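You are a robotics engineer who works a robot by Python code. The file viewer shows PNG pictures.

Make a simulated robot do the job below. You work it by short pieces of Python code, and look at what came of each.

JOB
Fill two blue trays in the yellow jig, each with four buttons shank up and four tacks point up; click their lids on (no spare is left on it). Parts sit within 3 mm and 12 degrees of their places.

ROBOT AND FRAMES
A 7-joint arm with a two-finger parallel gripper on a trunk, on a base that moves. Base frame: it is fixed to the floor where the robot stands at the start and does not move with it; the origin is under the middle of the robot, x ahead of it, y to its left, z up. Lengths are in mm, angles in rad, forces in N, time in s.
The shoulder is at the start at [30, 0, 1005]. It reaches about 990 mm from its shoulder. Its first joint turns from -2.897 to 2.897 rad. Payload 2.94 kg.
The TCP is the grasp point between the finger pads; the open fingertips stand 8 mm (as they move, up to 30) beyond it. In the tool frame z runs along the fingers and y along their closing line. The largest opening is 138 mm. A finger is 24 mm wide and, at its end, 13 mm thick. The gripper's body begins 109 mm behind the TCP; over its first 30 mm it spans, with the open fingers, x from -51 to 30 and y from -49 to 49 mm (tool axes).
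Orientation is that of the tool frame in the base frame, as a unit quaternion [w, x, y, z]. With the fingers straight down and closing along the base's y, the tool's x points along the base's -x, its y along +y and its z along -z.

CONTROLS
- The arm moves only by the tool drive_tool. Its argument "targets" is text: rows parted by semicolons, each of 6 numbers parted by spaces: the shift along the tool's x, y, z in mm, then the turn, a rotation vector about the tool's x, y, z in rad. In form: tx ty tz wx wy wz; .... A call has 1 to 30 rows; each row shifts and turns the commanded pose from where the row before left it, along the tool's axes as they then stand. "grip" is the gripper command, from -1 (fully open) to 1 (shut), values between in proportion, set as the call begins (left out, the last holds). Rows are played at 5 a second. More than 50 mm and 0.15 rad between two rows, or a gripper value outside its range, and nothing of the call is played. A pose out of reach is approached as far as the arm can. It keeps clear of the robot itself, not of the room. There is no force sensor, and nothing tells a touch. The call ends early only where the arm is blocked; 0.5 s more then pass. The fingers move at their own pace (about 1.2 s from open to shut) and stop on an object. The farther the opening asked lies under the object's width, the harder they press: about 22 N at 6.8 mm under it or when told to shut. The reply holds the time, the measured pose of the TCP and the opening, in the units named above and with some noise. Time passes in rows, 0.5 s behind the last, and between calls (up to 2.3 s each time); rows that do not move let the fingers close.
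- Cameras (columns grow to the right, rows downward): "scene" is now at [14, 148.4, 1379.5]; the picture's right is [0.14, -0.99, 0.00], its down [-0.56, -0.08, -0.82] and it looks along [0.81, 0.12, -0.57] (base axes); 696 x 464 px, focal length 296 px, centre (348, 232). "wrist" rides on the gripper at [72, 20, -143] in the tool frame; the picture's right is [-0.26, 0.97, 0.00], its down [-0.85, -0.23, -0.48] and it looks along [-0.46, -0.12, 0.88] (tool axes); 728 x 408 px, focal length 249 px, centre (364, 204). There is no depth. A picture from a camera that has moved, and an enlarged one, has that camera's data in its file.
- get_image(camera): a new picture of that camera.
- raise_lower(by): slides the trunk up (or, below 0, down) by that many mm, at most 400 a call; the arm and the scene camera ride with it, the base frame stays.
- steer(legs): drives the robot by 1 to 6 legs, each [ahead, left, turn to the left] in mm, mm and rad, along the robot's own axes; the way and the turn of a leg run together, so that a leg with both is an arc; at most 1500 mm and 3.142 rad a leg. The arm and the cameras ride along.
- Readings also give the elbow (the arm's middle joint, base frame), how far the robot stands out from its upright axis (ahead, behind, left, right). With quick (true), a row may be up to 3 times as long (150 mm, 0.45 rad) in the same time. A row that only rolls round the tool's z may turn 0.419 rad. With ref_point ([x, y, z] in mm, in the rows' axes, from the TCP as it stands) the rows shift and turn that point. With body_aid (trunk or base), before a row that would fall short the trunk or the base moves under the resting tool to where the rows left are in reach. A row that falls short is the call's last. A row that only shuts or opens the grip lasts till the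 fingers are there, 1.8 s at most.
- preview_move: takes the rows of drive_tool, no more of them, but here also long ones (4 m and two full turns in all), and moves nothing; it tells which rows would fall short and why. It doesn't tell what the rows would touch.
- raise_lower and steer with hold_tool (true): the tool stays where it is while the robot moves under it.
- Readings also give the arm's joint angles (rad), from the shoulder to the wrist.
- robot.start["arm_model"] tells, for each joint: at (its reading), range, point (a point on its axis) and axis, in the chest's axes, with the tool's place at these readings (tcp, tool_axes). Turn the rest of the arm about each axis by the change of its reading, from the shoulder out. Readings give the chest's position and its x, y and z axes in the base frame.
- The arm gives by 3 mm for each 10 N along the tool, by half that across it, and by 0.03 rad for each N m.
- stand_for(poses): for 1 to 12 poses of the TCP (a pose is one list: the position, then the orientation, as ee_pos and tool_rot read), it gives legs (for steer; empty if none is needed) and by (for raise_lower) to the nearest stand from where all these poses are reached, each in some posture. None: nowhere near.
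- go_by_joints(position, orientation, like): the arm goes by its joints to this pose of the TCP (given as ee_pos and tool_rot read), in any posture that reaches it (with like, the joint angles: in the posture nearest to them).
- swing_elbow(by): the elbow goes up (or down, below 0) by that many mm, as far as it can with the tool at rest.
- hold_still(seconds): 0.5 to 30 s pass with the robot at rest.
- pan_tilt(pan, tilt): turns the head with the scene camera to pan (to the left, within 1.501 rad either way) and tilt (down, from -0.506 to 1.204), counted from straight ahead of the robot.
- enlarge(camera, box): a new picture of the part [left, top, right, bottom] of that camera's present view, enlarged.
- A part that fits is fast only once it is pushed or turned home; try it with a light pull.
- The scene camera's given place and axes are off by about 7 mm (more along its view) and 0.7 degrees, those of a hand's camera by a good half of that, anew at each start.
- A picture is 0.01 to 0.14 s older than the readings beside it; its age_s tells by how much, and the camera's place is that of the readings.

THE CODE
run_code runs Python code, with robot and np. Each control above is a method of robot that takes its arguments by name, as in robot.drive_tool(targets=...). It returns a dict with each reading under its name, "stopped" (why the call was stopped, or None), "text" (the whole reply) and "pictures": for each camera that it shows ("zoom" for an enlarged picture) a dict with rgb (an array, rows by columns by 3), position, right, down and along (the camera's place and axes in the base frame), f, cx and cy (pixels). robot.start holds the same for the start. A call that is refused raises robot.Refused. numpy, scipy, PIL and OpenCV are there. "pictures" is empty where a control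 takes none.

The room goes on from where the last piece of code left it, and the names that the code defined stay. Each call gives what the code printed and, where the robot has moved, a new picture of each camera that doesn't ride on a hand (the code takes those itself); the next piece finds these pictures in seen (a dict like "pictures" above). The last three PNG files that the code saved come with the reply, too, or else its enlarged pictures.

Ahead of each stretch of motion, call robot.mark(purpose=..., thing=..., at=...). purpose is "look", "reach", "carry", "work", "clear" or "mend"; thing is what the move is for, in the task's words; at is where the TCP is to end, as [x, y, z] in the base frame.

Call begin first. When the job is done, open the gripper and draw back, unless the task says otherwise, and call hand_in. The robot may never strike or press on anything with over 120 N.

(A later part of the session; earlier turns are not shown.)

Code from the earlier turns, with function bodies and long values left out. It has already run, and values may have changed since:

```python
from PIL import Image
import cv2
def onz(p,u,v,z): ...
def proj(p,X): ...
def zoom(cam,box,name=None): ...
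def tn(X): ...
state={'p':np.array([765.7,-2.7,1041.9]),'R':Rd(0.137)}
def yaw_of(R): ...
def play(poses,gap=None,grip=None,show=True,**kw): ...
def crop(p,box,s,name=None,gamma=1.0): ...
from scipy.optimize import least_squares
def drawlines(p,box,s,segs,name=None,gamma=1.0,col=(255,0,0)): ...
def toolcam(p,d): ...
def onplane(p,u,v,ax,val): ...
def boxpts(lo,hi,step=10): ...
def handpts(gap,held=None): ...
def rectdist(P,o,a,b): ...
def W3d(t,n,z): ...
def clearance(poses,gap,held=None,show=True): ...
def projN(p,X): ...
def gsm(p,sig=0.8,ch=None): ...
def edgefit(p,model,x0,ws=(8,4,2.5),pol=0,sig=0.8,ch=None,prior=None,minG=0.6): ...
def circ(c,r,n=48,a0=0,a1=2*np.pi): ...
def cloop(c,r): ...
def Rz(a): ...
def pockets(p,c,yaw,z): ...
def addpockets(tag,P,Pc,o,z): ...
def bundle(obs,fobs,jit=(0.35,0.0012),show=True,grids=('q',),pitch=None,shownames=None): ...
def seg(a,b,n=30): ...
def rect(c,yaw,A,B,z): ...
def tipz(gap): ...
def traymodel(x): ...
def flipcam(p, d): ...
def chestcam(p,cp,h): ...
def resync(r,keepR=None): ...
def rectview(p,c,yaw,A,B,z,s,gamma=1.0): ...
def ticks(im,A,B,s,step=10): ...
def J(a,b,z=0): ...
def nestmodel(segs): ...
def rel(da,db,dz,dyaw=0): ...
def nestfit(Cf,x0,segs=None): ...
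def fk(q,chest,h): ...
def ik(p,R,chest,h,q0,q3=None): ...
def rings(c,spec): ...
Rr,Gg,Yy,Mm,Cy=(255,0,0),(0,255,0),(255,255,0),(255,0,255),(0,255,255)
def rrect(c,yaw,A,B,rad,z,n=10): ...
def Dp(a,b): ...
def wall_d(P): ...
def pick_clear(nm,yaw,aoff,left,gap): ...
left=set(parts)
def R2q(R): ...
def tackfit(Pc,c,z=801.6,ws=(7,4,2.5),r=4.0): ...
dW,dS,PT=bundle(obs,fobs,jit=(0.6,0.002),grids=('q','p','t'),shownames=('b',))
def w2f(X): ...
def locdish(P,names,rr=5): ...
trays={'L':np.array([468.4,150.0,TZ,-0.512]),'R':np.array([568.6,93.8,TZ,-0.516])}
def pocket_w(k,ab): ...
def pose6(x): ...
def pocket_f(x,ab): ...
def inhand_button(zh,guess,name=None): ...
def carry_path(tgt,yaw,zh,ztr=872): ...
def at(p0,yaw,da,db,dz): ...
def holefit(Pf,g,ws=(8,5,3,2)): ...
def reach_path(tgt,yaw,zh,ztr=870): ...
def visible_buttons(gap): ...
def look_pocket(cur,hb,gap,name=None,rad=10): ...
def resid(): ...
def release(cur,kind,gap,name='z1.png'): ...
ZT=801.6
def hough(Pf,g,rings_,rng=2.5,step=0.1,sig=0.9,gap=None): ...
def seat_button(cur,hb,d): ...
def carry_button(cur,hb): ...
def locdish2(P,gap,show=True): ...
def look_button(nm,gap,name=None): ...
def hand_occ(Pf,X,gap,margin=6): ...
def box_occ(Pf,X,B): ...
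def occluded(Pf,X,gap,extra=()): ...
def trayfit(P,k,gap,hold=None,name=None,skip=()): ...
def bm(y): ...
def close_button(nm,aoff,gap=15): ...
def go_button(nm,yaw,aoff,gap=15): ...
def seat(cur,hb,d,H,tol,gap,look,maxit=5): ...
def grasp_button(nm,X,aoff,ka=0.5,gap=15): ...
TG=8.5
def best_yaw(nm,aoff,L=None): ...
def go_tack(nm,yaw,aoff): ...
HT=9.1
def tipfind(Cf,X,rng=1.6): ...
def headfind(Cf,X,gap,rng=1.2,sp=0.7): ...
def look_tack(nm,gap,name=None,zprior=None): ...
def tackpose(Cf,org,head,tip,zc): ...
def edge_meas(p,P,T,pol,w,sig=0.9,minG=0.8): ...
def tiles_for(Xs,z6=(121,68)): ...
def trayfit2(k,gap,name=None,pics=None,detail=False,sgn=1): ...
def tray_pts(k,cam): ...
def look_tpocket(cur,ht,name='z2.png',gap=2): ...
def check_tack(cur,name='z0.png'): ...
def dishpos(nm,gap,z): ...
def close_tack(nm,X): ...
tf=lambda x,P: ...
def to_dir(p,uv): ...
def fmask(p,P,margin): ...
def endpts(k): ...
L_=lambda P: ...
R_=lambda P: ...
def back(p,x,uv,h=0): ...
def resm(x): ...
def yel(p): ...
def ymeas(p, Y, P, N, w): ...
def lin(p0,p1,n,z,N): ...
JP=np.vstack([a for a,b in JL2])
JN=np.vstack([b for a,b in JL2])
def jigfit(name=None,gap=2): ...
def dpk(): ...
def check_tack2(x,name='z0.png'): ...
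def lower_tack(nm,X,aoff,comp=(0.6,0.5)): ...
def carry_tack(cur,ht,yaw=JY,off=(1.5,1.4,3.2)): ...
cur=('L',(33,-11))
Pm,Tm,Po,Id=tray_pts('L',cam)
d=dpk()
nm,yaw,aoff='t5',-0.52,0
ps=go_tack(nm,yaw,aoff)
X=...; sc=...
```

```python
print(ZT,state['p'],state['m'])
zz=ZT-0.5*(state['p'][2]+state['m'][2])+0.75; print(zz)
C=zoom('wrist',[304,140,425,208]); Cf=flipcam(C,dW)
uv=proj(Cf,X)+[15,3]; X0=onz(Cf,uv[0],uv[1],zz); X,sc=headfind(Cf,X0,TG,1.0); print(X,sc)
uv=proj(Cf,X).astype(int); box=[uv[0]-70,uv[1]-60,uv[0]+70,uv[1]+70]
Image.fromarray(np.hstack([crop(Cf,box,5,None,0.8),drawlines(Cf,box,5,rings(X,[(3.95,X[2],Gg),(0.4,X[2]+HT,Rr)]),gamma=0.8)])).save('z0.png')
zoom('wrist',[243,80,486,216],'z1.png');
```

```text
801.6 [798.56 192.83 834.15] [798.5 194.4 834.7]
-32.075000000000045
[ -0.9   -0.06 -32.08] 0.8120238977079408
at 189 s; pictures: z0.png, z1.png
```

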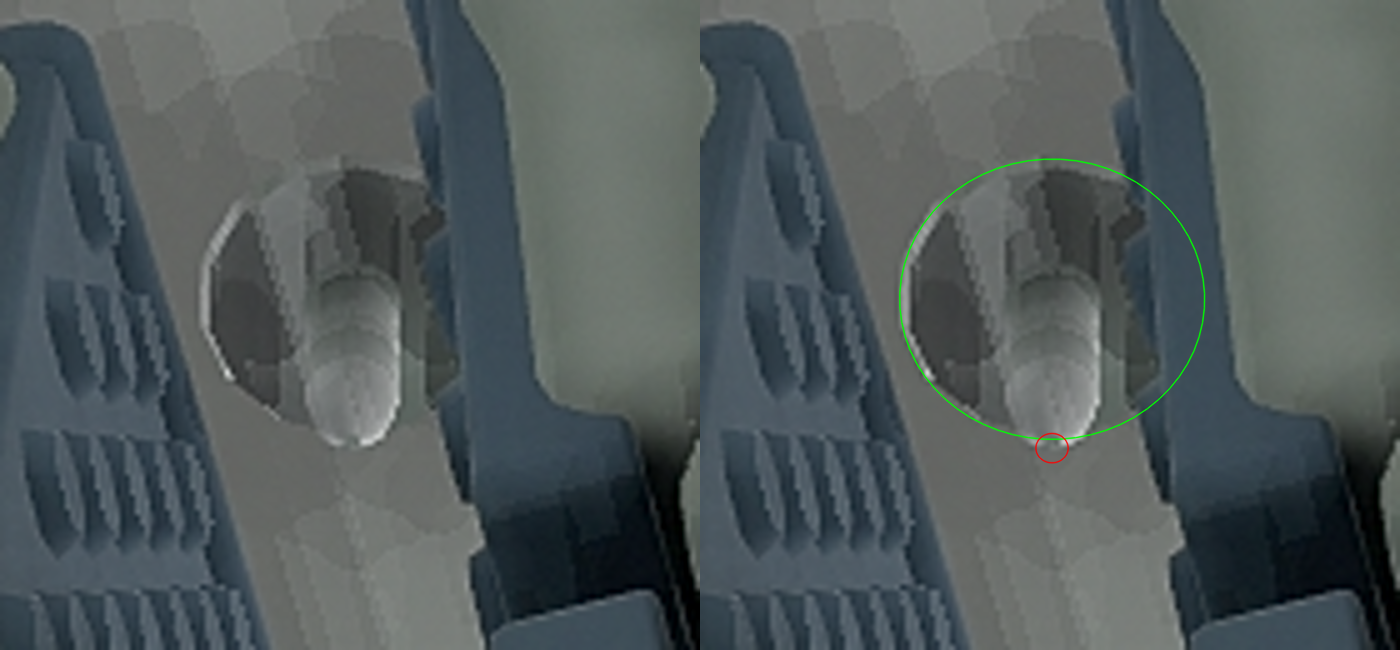

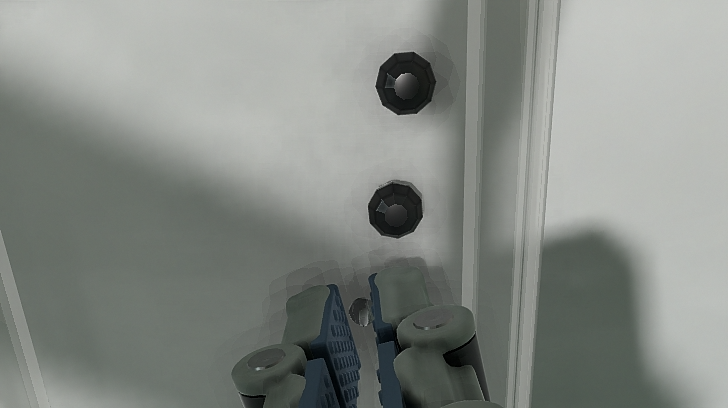

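```python
def imshift(A,B,box):
    a=cv2.cvtColor(A['rgb'],cv2.COLOR_RGB2GRAY)[box[1]:box[3],box[0]:box[2]].astype(np.float32); b=cv2.cvtColor(B['rgb'],cv2.COLOR_RGB2GRAY)[box[1]:box[3],box[0]:box[2]].astype(np.float32)
    W=np.eye(2,3,dtype=np.float32); cc,W=cv2.findTransformECC(a,b,W,cv2.MOTION_TRANSLATION,(3,100,1e-6),None,3); return W[:,2]
def close_tack2(nm,X,box):
    A=zoom('wrist',[243,80,486,216]); play([rel(0,0,0)],grip=1); B=zoom('wrist',[243,80,486,216])
    s=imshift(A,B,box); Af=flipcam(A,dW); c=np.array([(box[0]+box[2])/2,(box[1]+box[3])/2])
    sh=onz(Af,*(c+s),X[2])-onz(Af,*c,X[2]); print('shift while closing',sh); left.discard(nm)
    return np.array([X[0]+0.5*sh[0],-0.2,X[2]]),sh
ht,sh=close_tack2(nm,X,[355,170,440,245])
cur=('R',(-33,11))
carry_tack(cur,ht,yaw=-0.515,off=(0.9,1.2,3.6))
xL=trayfit2('L',2,'z0.png')
def R_from_L(xL):
    o=Rz(-trays['L'][3])@(trays['R'][:3]-trays['L'][:3])
    return np.r_[xL[:3]+Rz(xL[3])@(o+RLC[:3]),xL[3]+trays['R'][3]-trays['L'][3]+RLC[3],0,0]
RLC=np.zeros(4)
x=R_from_L(xL); d=pocket_f(x,cur[1])-ht; print(x,d)
C=zoom('wrist',[304,130,425,198]); Cf=flipcam(C,dW)
a=crop(Cf,[0,0,728,408],2,None,0.6).copy()
for xx in(x,xL):
    for (u,v) in projN(Cf,tf(xx,Pm))[::2]: cv2.circle(a,(int(round((2*u-.5)*16)),int(round((2*v-.5)*16))),14,(255,0,0),-1,cv2.LINE_AA,4)
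Image.fromarray(a).save('z1.png')
```

```text
t 189.3 pos [798.6, 194.4, 834.6] yaw -0.5200 tilt [0.0, 0.0] gap 1.6 q [-0.148, 0.888, -0.461, 1.335, 0.419, 1.014, 0.808] chest [262.8, -136.3, 1061.3]  
shift while closing [-0.06 -0.17  0.  ]
{'card1': (51, 4, [97.0, 43.0, -128.0])}
10 rows: every row is in reach
t 191.7 pos [545.8, 117.6, 847.4] yaw -0.5176 tilt [0.0, 0.0] gap 1.6 q [-0.553, 0.333, -0.545, 2.292, 0.311, 0.586, 0.967] chest [262.8, -136.3, 1061.2]  
tray [-83.57 -11.   -33.92] 0.0039 inl 394 of 812 med 0.94
[ 31.31 -10.46 -33.92  -0.     0.     0.  ] [-0.73  0.85 -1.84]
at 192 s; pictures: scene, z0.png, z1.png
```

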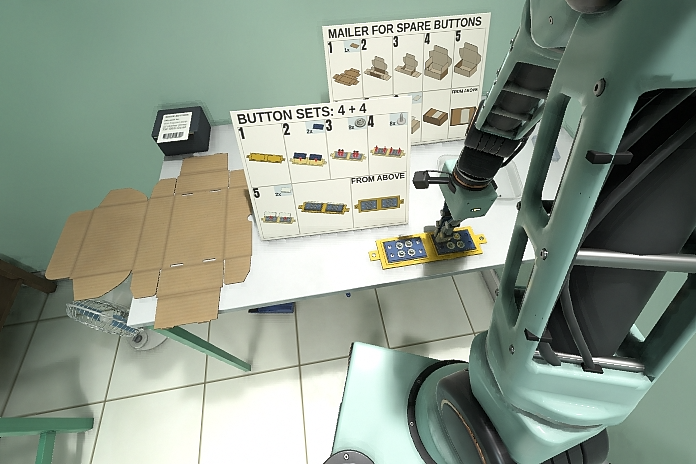

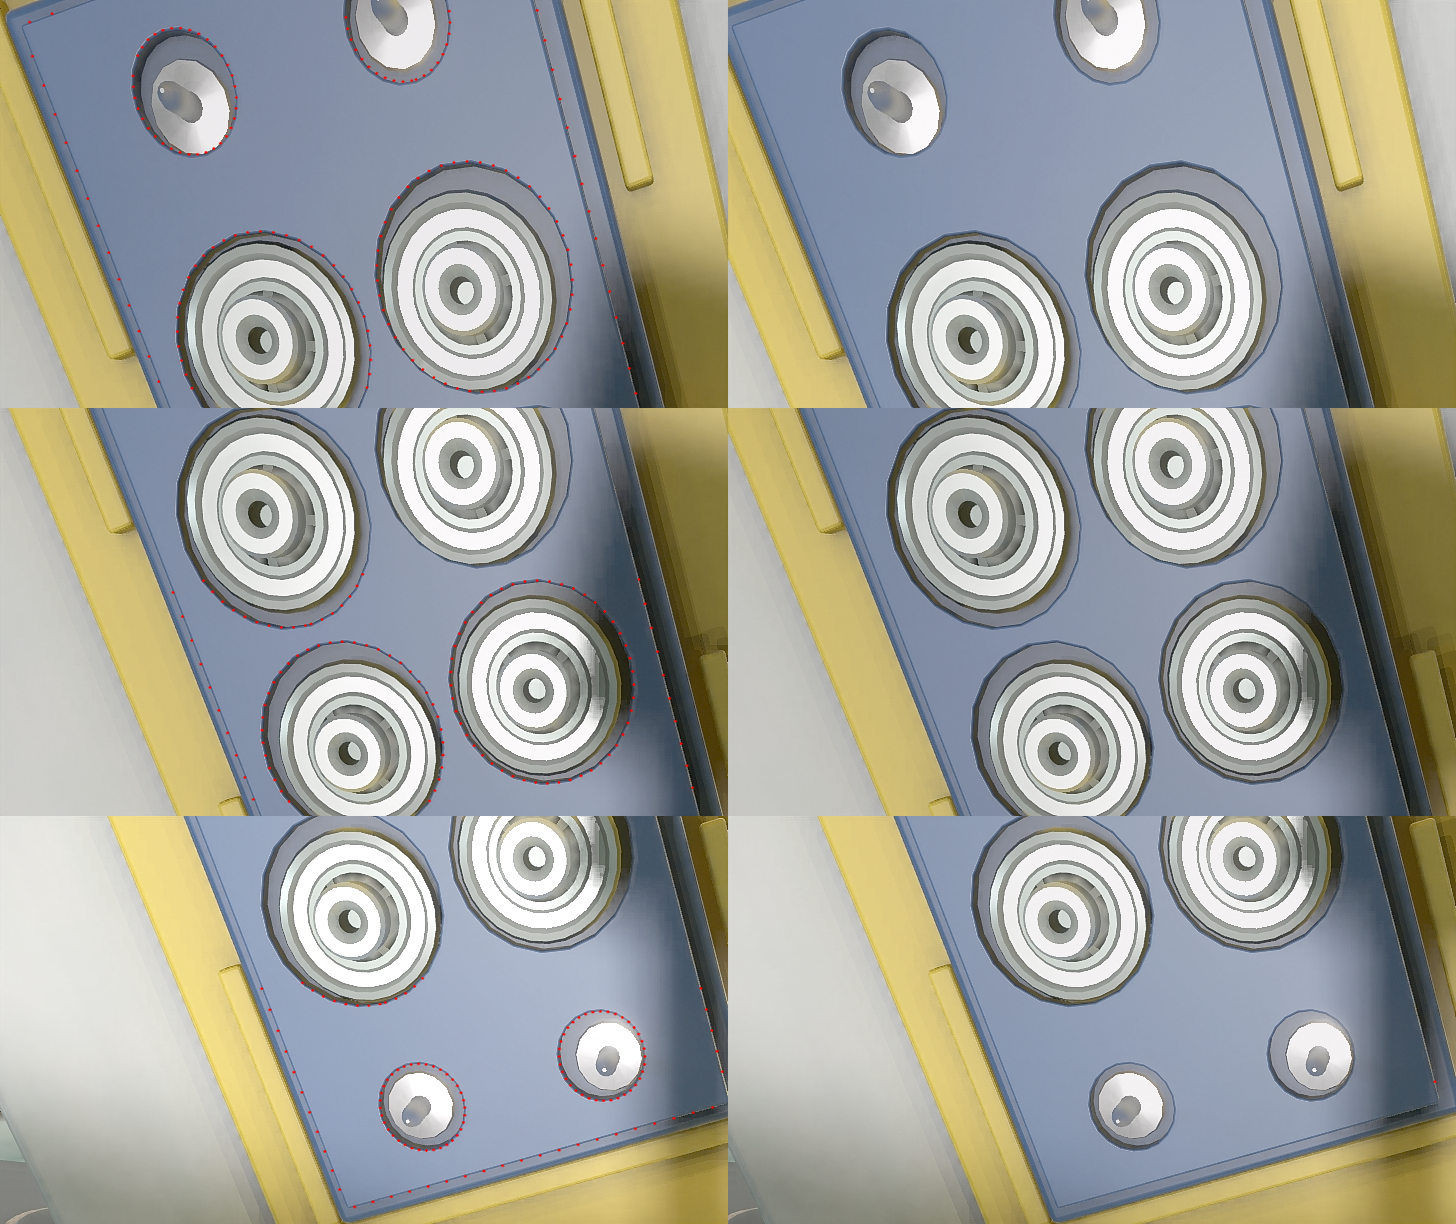

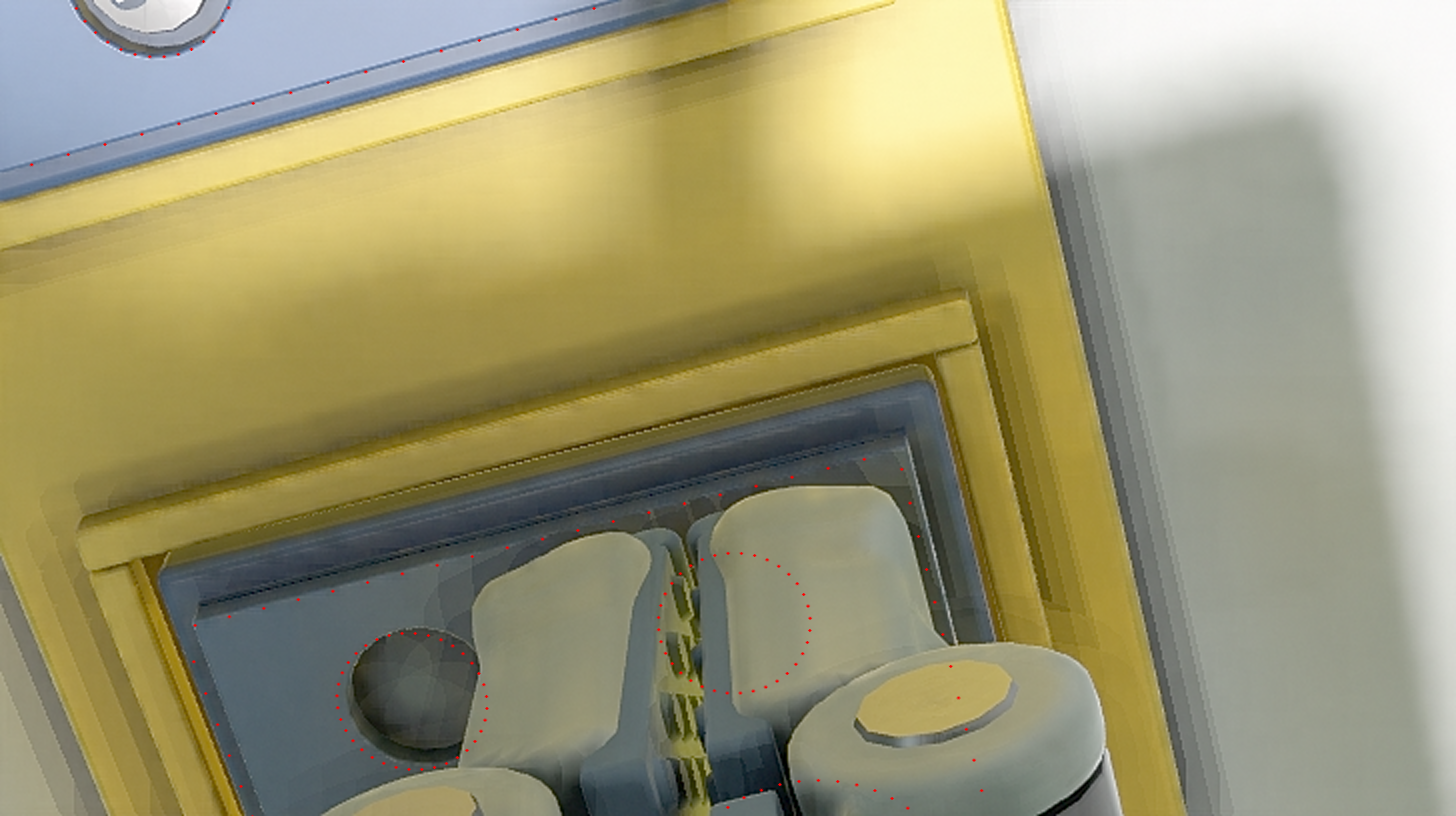

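```python
Image.fromarray(np.hstack([crop(Cf,[80,270,260,408],4,None,0.55),crop(Cf,[370,190,550,328],4,None,0.55)])).save('z0.png')
```

```text
at 192 s; pictures: z0.png
```

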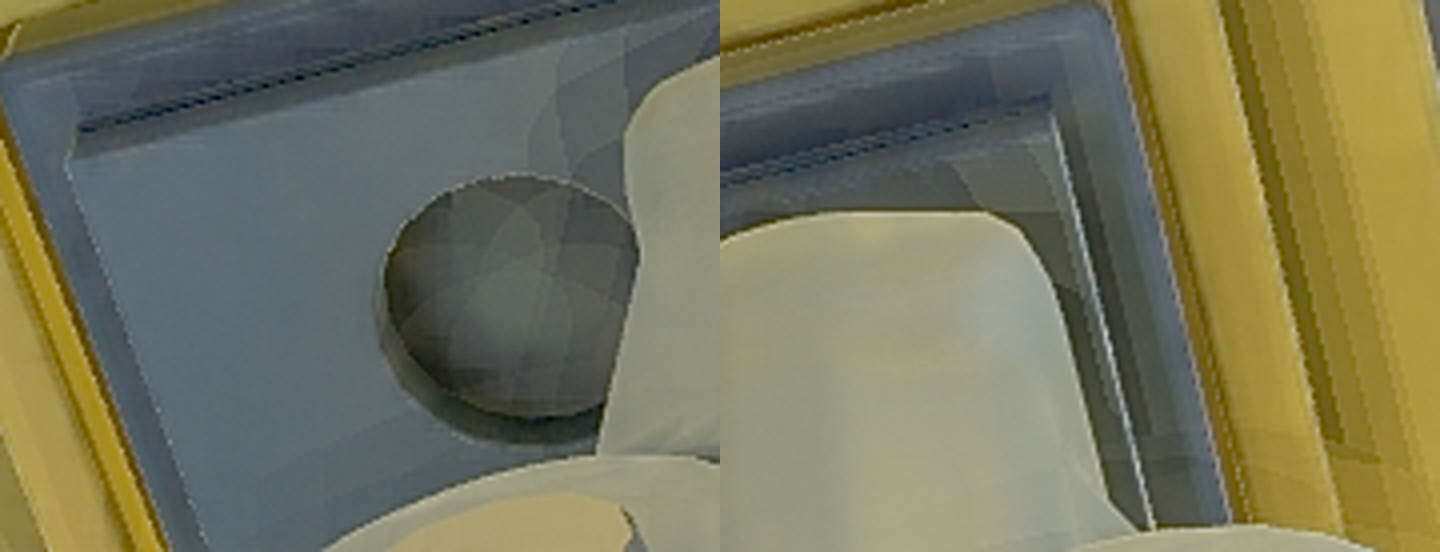

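```python
L_=lambda P:np.array(P,float)/4+[80,270]
R_=lambda P:(np.array(P,float)-[720,0])/4+[370,190]
arc=L_([(622,214),(590,192),(550,178),(515,174),(470,183),(425,205),(395,237),(378,280),(375,320),(390,370),(420,407),(470,437),(520,446),(570,443)])
le=L_([(67,170),(110,290),(160,420),(205,542)])
ne=L_([(75,163),(250,118),(450,67),(620,25)])
ne2=R_([(780,203),(950,158),(1045,134)])
re=R_([(1056,140),(1100,320),(1149,522)])
y=yaw_of(state['R']); tp=0.5*(state['m']+state['p']); x0=np.r_[Rz(-y)@(trays['R'][:3]-tp)+[0,0,1.2],trays['R'][3]-y]
s=least_squares(resm,x0); xm=s.x; print(x0,xm,np.round(s.fun*0.08,2),np.sqrt(np.diag(np.linalg.inv(s.jac.T@s.jac))))
print('pocket-part',pocket_f(np.r_[xm,0,0],cur[1])-ht, back(Cf,xm,ne2))
refs=[flipcam(zoom('wrist',b),dW) for b in ([280,130,401,198],[304,130,425,198],[280,90,401,158],[304,90,425,158])]
print(back(Cf,xm,np.array([(1005,0),(1185,810),(0,555),(105,810)])/2,-8.5))
print(back(Cf,xm,np.array([(0,203),(700,8)])/2,-4.5))
Image.fromarray(np.vstack([np.hstack([p['rgb'] for p in refs[:2]]),np.hstack([p['rgb'] for p in refs[2:]])])).save('z0.png')
```

```text
[ 31.21 -11.15 -35.14  -0.  ] [ 31.34  -9.89 -34.49  -0.01] [-0.03  0.    0.01  0.04 -0.04 -0.01 -0.01 -0.04  0.    0.06  0.06  0.04 -0.05  0.    0.05 -0.02  0.03  0.    0.01 -0.03 -0.06 -0.06  0.01  0.01 -0.    0.05 -0.02] [0.1  0.13 0.21 0.  ]
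pocket-part [-0.67  1.48 -2.41] [[-41.77  14.99   0.  ]
 [-41.87  20.59   0.  ]
 [-41.89  23.69   0.  ]]
[[-65.51  36.1   -8.5 ]
 [ -7.45  36.65  -8.5 ]
 [-46.72 -37.4   -8.5 ]
 [-26.72 -37.24  -8.5 ]]
[[-70.13 -27.4   -4.5 ]
 [-70.61  17.99  -4.5 ]]
at 192 s; pictures: z0.png
```

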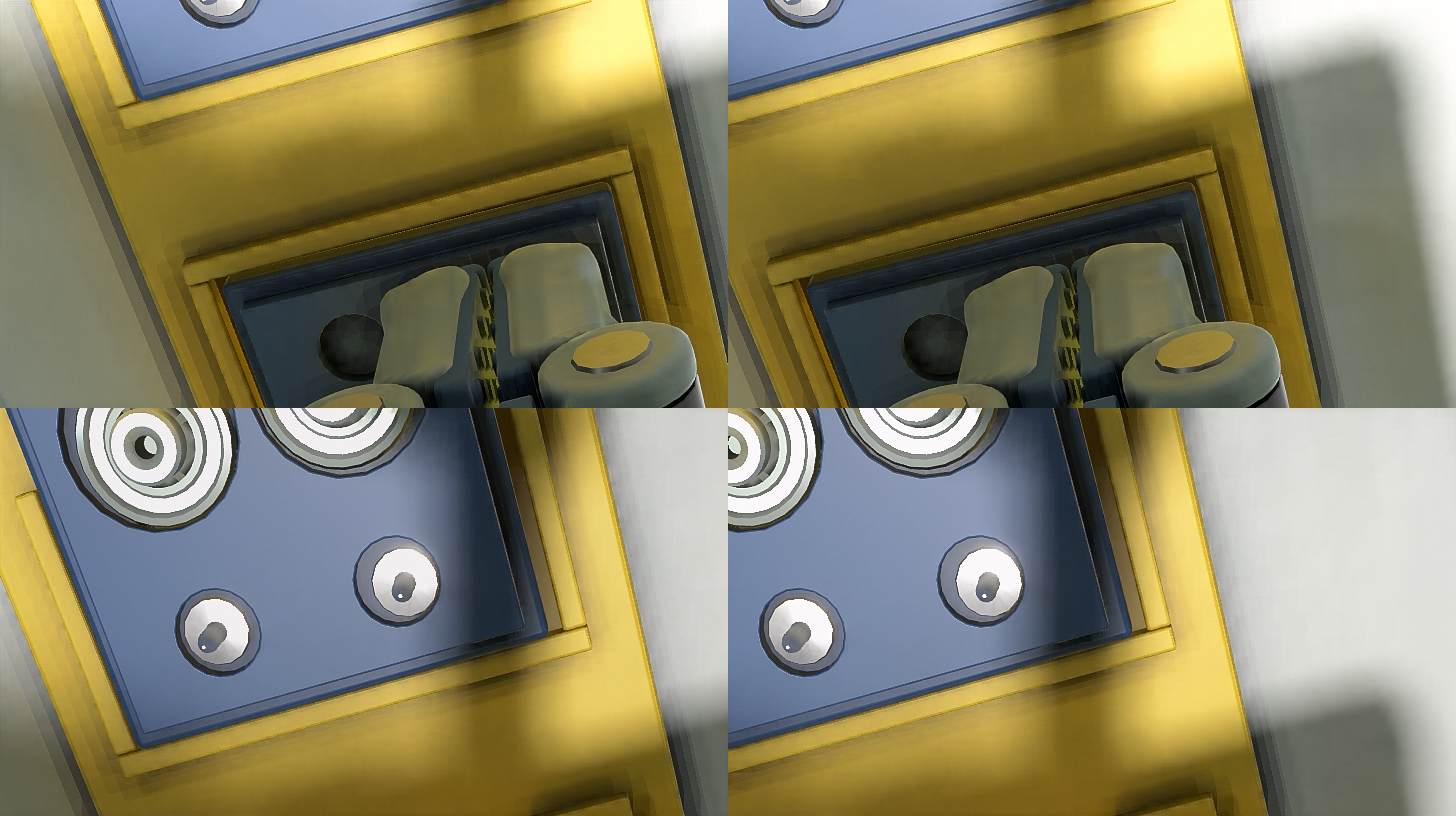

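```python
s=least_squares(lambda v:resm(np.r_[v[:2],-34.2,v[2]]),xm[[0,1,3]]); xm=np.r_[s.x[:2],-34.2,s.x[2]]; print(xm)
JLR=[lin((-68,-37.5),(-32,-37.2),36,-8.5,(0,-1)),lin((-68,36.1),(-26,36.5),40,-8.5,(0,1)),lin((-70.1,-23),(-70.6,23),46,-4.5,(-1,0))]
JL3=[]
for P,N in JLR:
    pts=[]
    for p in refs:
        uv,n,ok=ymeas(p,yel(p),tf(xm,P),N@Rz(xm[3]).T,10)
        if ok.any(): pts.append(back(p,xm,uv[ok],P[0,2]))
    Q=np.vstack(pts); ax=int(abs(N[0,1])>0.5); o=1-ax
    c=least_squares(lambda c:c[0]+c[1]*(Q[:,o]-P[:,o].mean())-Q[:,ax],[P[0,ax],0],loss='cauchy',f_scale=0.08)
    P2=P.copy(); P2[:,ax]=c.x[0]+c.x[1]*(P[:,o]-P[:,o].mean()); JL3.append((P2,N))
    print(len(Q),np.round(c.x,4).tolist(),'mad %.3f'%np.median(np.abs(c.fun)))
JM={'L':(JP,JN),'R':(np.vstack([a for a,b in JL3]),np.vstack([b for a,b in JL3]))}
def jigfit(name=None,gap=2,k=None):
    k=k or cur[0]; JP,JN=JM[k]
    y=yaw_of(state['R']); tp=0.5*(state['m']+state['p']); x0=np.r_[Rz(-y)@(trays[k][:3]-tp)+[0,0,1.2],trays[k][3]-y]
    pics=[flipcam(zoom('wrist',b),dW) for b in tiles_for(tf(x0,JP))]; Ys=[yel(p) for p in pics]; x=x0.copy()
    for w in(20,10,5,3):
        M=[]
        for p,Y in zip(pics,Ys):
            uv,n,ok=ymeas(p,Y,tf(x,JP),JN@Rz(x[3]).T,w); ok&=~(fmask(p,tf(x,JP),8) if gap<3 else occluded(p,tf(x,JP),gap,[])); M.append((p,uv,n,ok))
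        res=lambda x:np.concatenate([((projN(p,tf(x,JP))-uv)*n).sum(1)[ok] for p,uv,n,ok in M])
        s=least_squares(res,x,loss='cauchy',f_scale=max(0.7,w/5)); x=s.x
    print('jig',x[:3],round(x[3],4),'n',len(s.fun),'med %.2f'%np.median(np.abs(s.fun)),'prior',x0[:3])
    if name:
        p=flipcam(zoom('wrist',[304,130,425,198]),dW); a=crop(p,[0,0,728,408],2,None,0.6).copy()
        for (u,v) in np.vstack([projN(p,tf(x,Pm))[::2],projN(p,tf(x,JP))]): cv2.circle(a,(int(round((2*u-.5)*16)),int(round((2*v-.5)*16))),16,(255,0,0),-1,cv2.LINE_AA,4)
        Image.fromarray(a).save(name)
    return np.r_[x,0,0]
def dpk(name=None):
    x=jigfit(name) if cur[1][0]<0 else trayfit2(cur[0],2,name)
    d=pocket_f(x,cur[1])-ht; print('pocket - part',d,'above rim %.2f'%(-d[2]-0.7),'resid',resid()); return d
d=dpk()
play([rel(0.7*d[0],0.75*d[1],-0.7)]); d=dpk('z0.png')
```

```text
[ 31.22  -9.82 -34.2   -0.  ]
53 [-37.2106, 0.0097] mad 0.010
116 [36.1887, 0.0058] mad 0.020
170 [-70.4038, -0.0099] mad 0.011
jig [ 31.24  -9.84 -34.22] -0.005 n 238 med 0.09 prior [ 31.21 -11.15 -35.14]
pocket - part [-0.78  1.53 -2.14] above rim 1.44 resid [-0.72 -3.33 -1.88]
t 192.3 pos [545.4, 119.2, 847.7] yaw -0.5200 tilt [0.0, 0.0] gap 1.6 q [-0.555, 0.335, -0.545, 2.288, 0.311, 0.586, 0.97] chest [262.8, -136.2, 1061.2]  
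jig [ 32.07 -10.89 -34.16] -0.004 n 238 med 0.10 prior [ 32.05 -12.32 -34.94]
pocket - part [ 0.04  0.45 -2.08] above rim 1.38 resid [-1.3  -3.28 -0.88]
at 192 s; pictures: scene, z0.png
```

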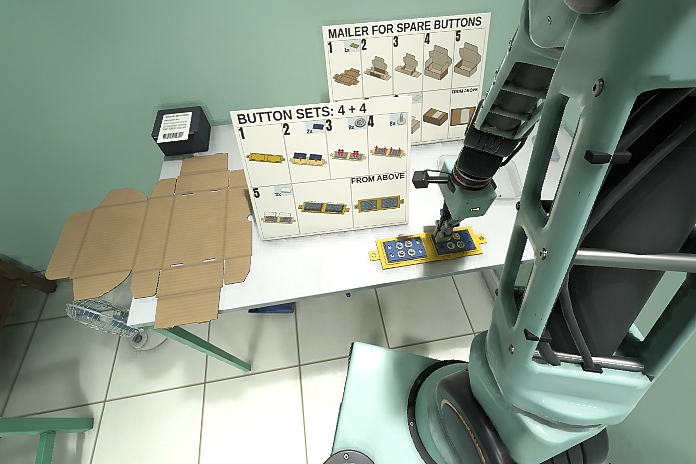

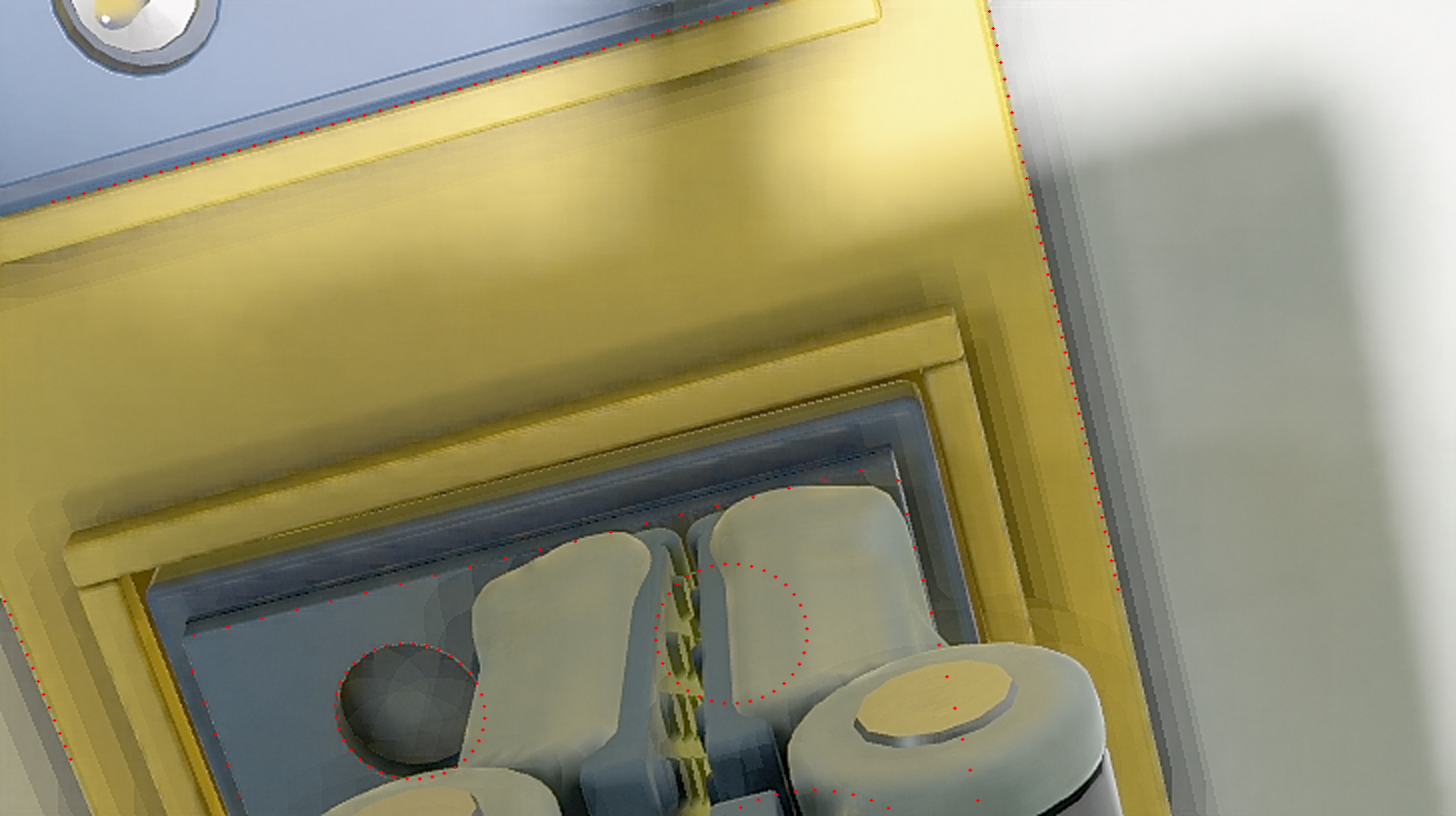

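```python
play([rel(-0.15,0.6,-1.5)]); d=dpk()
```

```text
t 192.7 pos [545.8, 120.8, 845.5] yaw -0.5200 tilt [0.0, 0.0] gap 1.6 q [-0.553, 0.34, -0.541, 2.285, 0.316, 0.586, 0.967] chest [262.8, -136.2, 1061.2]  
jig [ 31.87 -11.89 -33.02] -0.0045 n 237 med 0.10 prior [ 32.34 -13.42 -33.09]
pocket - part [-0.16 -0.54 -0.94] above rim 0.24 resid [-1.59 -2.29 -1.58]
at 193 s; pictures: scene, 687_zoom.png, 688_zoom.png
```

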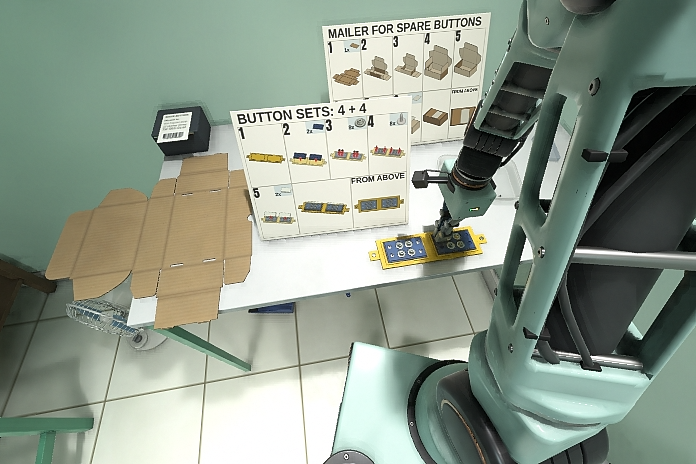

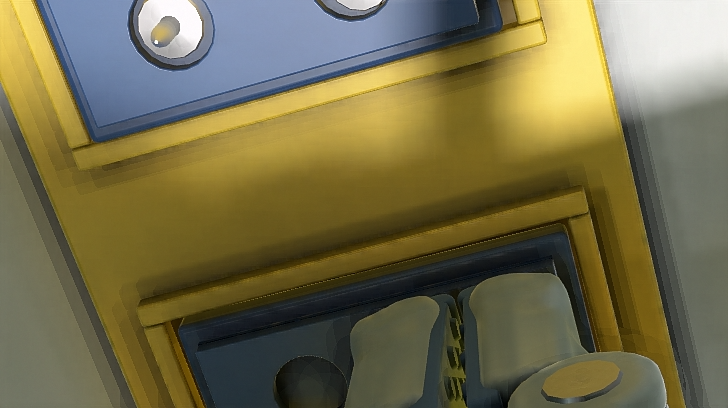

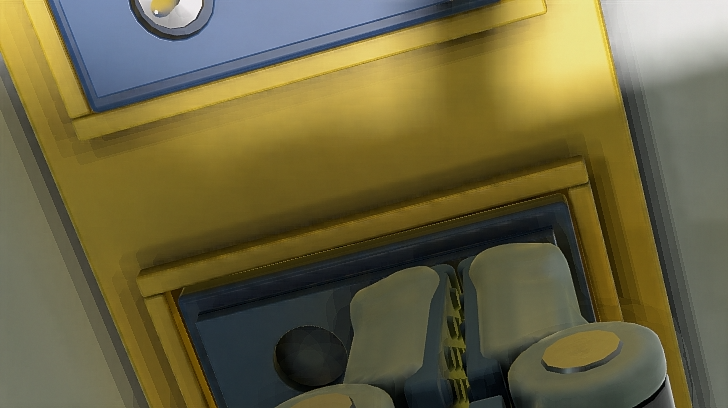

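```python
def finish_tack(d):
    if np.hypot(*d[:2])<0.7 and -d[2]-0.7<0.1:
        release(cur,'t',TG,None); check_tack2(jigfit(None,TG) if cur[1][0]<0 else trayfit2(cur[0],TG))
play([rel(0,-0.05,-1.0)]); d=dpk(); finish_tack(d)
```

```text
t 193.1 pos [547.6, 120.3, 845.9] yaw -0.5200 tilt [0.0, 0.0] gap 1.6 q [-0.552, 0.342, -0.541, 2.283, 0.316, 0.586, 0.967] chest [262.8, -136.2, 1061.2]  
jig [ 31.73 -12.7  -32.98] -0.0043 n 236 med 0.10 prior [ 31.44 -13.62 -32.79]
pocket - part [-0.3  -1.36 -0.9 ] above rim 0.20 resid [ 0.22 -1.79 -0.18]
at 193 s; pictures: scene, 691_zoom.png, 692_zoom.png
```

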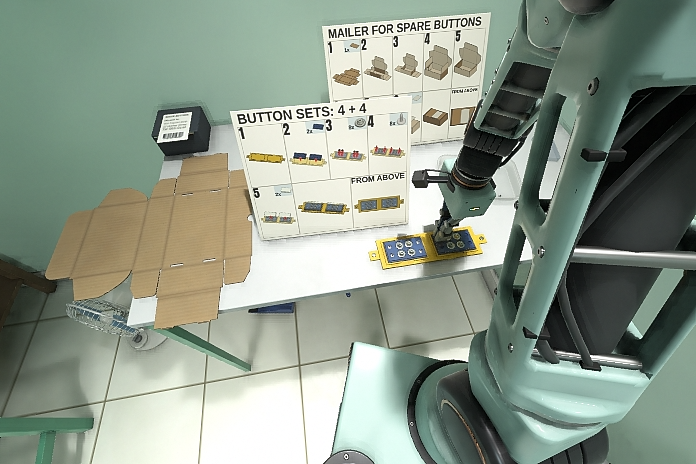

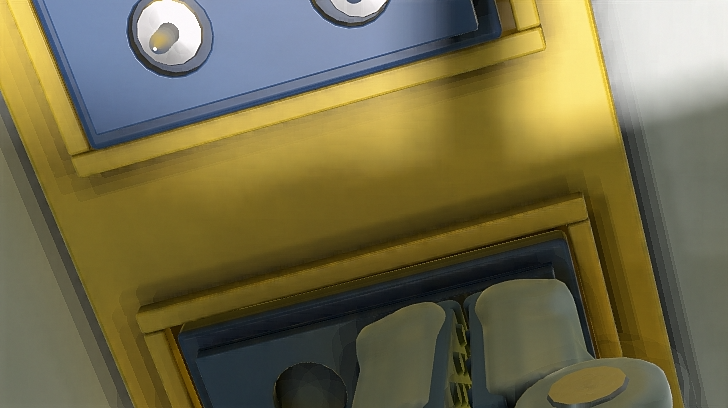

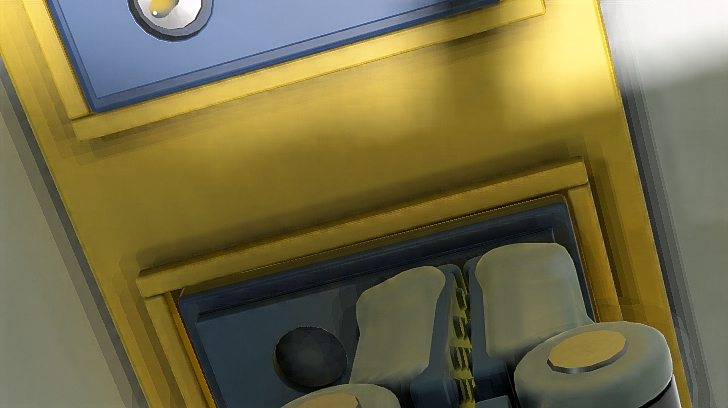

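```python
play([rel(-0.1,-0.7,0.1)]); d=dpk(); finish_tack(d)
```

```text
t 193.4 pos [547.6, 120.3, 845.9] yaw -0.5200 tilt [0.0, 0.0] gap 1.6 q [-0.552, 0.342, -0.539, 2.283, 0.316, 0.586, 0.967] chest [262.8, -136.3, 1061.2]  
jig [ 31.7  -12.77 -32.95] -0.0042 n 238 med 0.09 prior [ 31.49 -13.27 -32.84]
pocket - part [-0.33 -1.43 -0.88] above rim 0.18 resid [ 0.32 -1.09 -0.28]
at 193 s; pictures: scene, 695_zoom.png, 696_zoom.png
```

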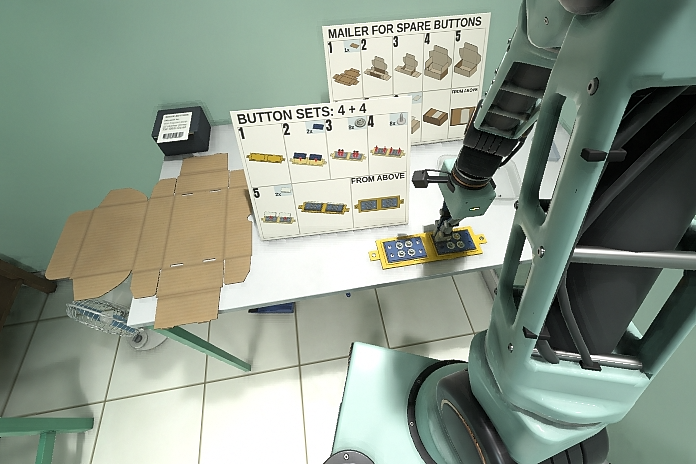

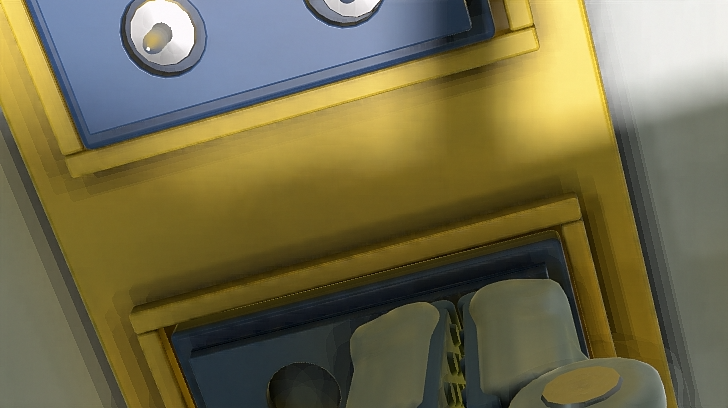

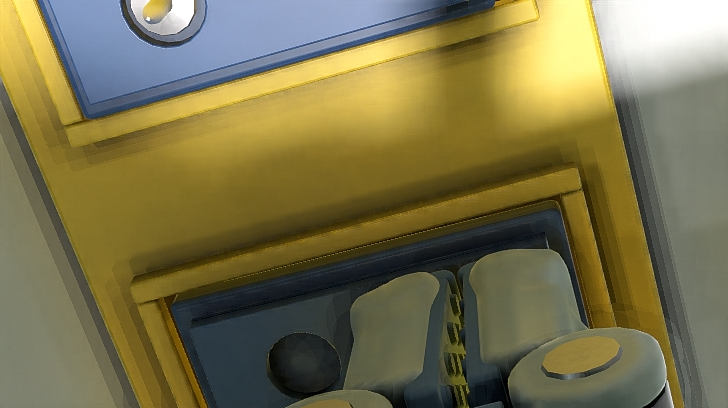

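```python
play([rel(0,0,0.7),rel(0,0,1.0)]); d=dpk('z0.png')
```

```text
t 194.0 pos [547.1, 120.3, 846.9] yaw -0.5200 tilt [0.0, 0.0] gap 1.6 q [-0.553, 0.339, -0.543, 2.283, 0.314, 0.588, 0.969] chest [262.7, -136.3, 1061.2]  
jig [ 31.67 -12.71 -33.98] -0.0038 n 239 med 0.10 prior [ 31.71 -13.14 -33.84]
pocket - part [-0.36 -1.39 -1.9 ] above rim 1.20 resid [-0.12 -1.34 -0.28]
at 194 s; pictures: scene, z0.png
```

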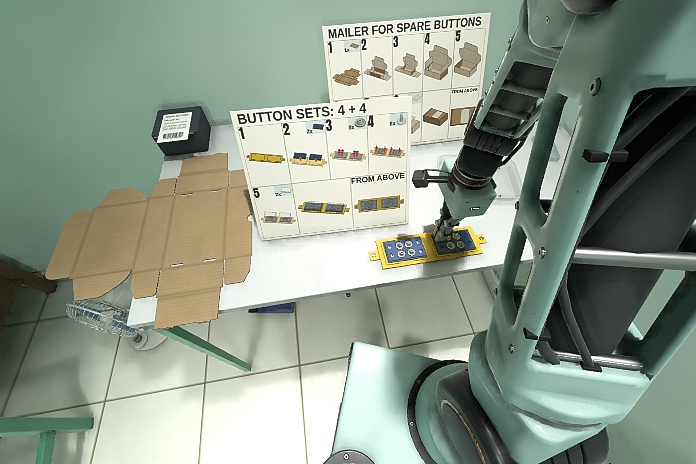

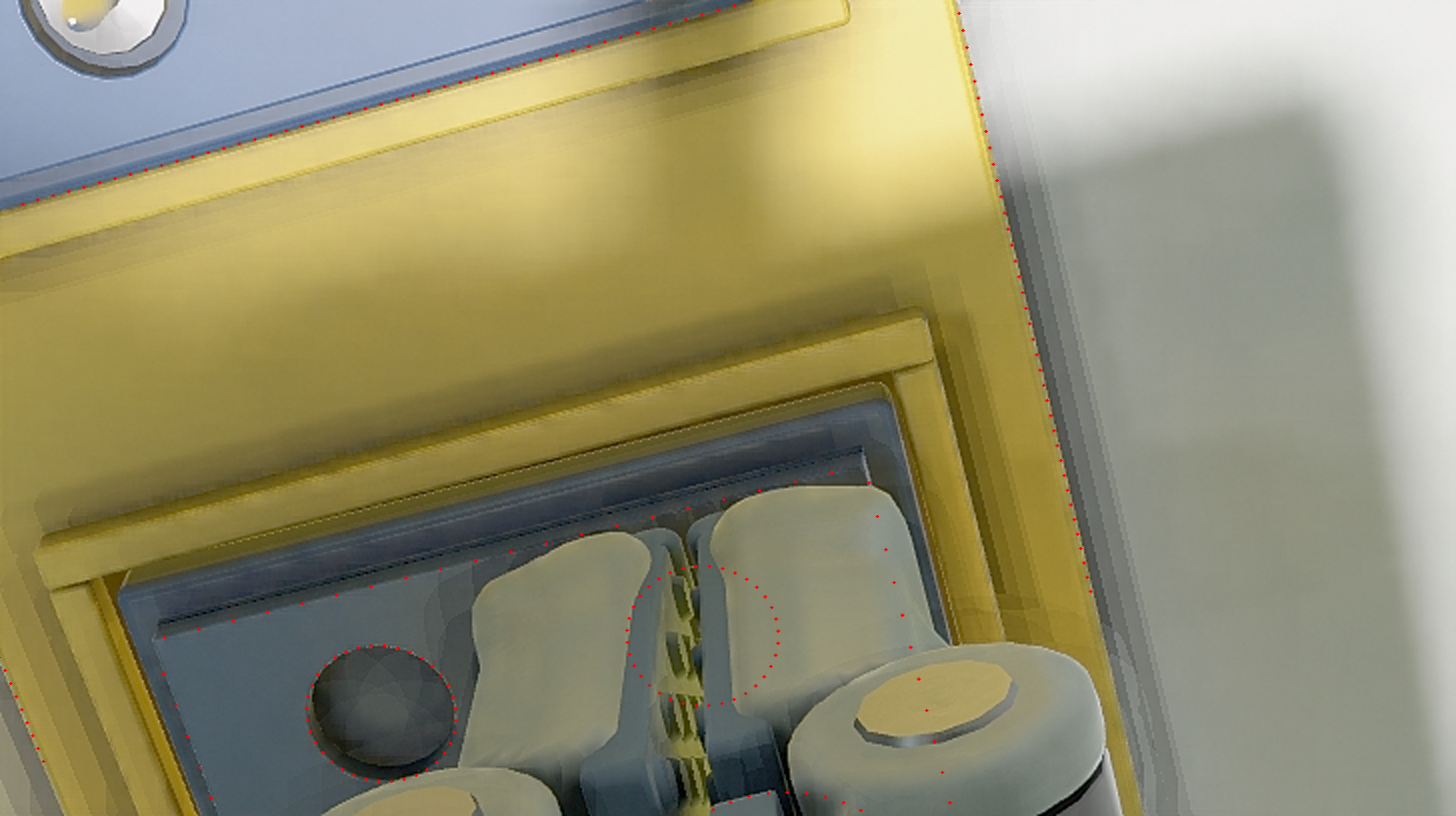

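```python
play([rel(-0.3,-1.3,-0.9)]); d=dpk(); finish_tack(d)
```

```text
t 194.6 pos [546.2, 119.1, 845.0] yaw -0.5200 tilt [0.0, 0.0] gap 1.6 q [-0.553, 0.339, -0.541, 2.288, 0.314, 0.583, 0.967] chest [262.8, -136.2, 1061.2]  
jig [ 32.   -11.23 -33.06] -0.0046 n 236 med 0.09 prior [ 31.95 -11.75 -32.44]
pocket - part [-0.02  0.12 -0.99] above rim 0.29 resid [-0.01 -1.53 -1.28]
at 195 s; pictures: scene, 704_zoom.png, 705_zoom.png
```

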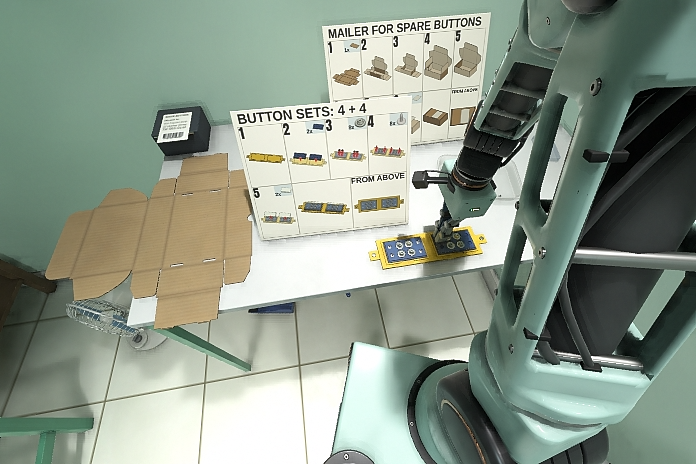

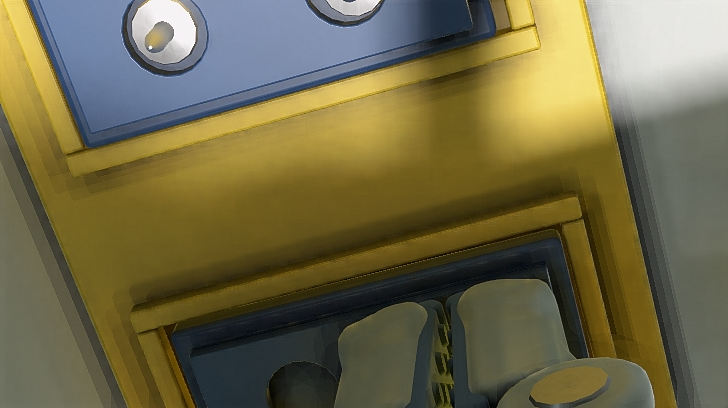

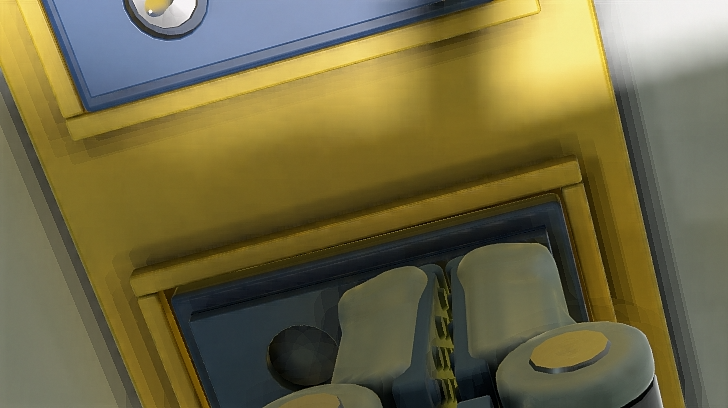

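```python
play([rel(0,-0.1,-1.1)]); d=dpk(); finish_tack(d)
```

```text
t 195.1 pos [545.4, 119.2, 844.7] yaw -0.5200 tilt [0.0, 0.0] gap 1.6 q [-0.552, 0.34, -0.539, 2.288, 0.318, 0.581, 0.965] chest [262.8, -136.2, 1061.2]  
jig [ 32.08 -11.12 -31.98] -0.0044 n 238 med 0.10 prior [ 32.32 -11.55 -31.74]
pocket - part [0.06 0.22 0.1 ] above rim -0.80 resid [-0.75 -1.73 -0.48]
t 195.7 pos [545.3, 119.1, 844.7] yaw -0.5200 tilt [0.0, 0.0] gap 8.2 q [-0.552, 0.34, -0.539, 2.288, 0.318, 0.581, 0.965] chest [262.8, -136.3, 1061.2]  
jig [ 32.1  -11.03 -31.92] -0.0044 n 237 med 0.11 prior [ 32.34 -11.48 -31.74]
tack - pocket [-0.2  -0.12 -1.3 ] score 0.93
at 196 s; pictures: scene, z0.png
```

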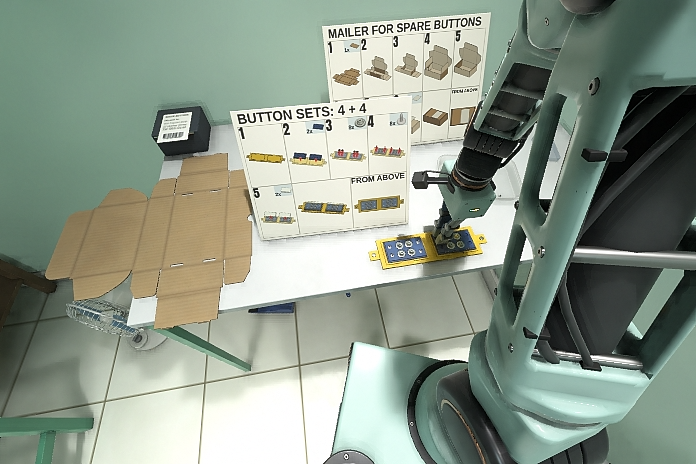

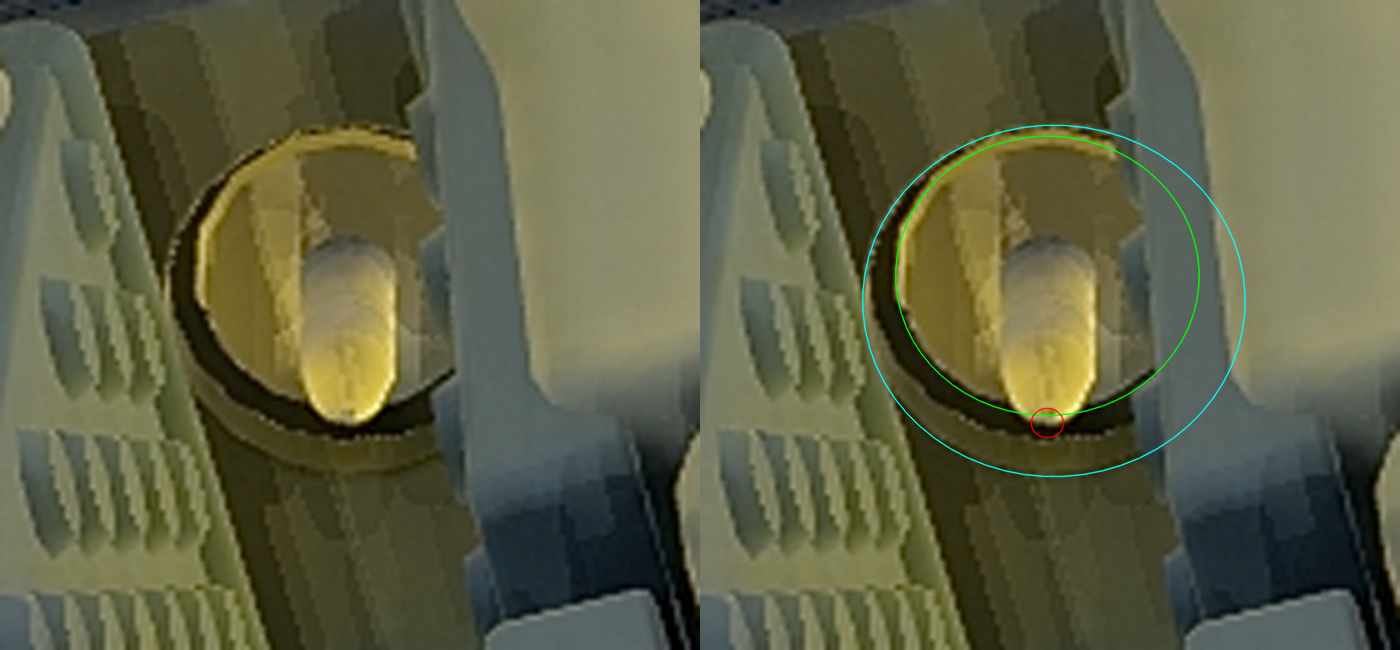

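```python
nm,yaw,aoff='t8',0.70,7
ps=go_tack(nm,yaw,aoff+1.0); play(ps)
X,sc=look_tack(nm,TG,'z0.png')
zoom('wrist',[243,110,486,246],'z1.png');
```

```text
clear (np.float64(3.7752893227024895), 'wall')
{'card1': (54, 0, [16.0, 40.0, 5.0])}
14 rows: every row is in reach
t 198.8 pos [840.4, 162.1, 846.6] yaw 0.6979 tilt [-0.0031, -0.0032] gap 8.2 q [0.086, 0.901, -0.22, 1.203, 0.195, 1.061, -0.342] chest [262.8, -136.3, 1061.2]  
t8 at [  8.61   0.43 -44.7 ] score 0.45 pred [  8.45   0.11 -44.7 ] true-cmd (tool) [-1.13 -0.46  0.3 ] resid [-1.93 -0.29  0.6 ]
at 199 s; pictures: scene, z0.png, z1.png
```

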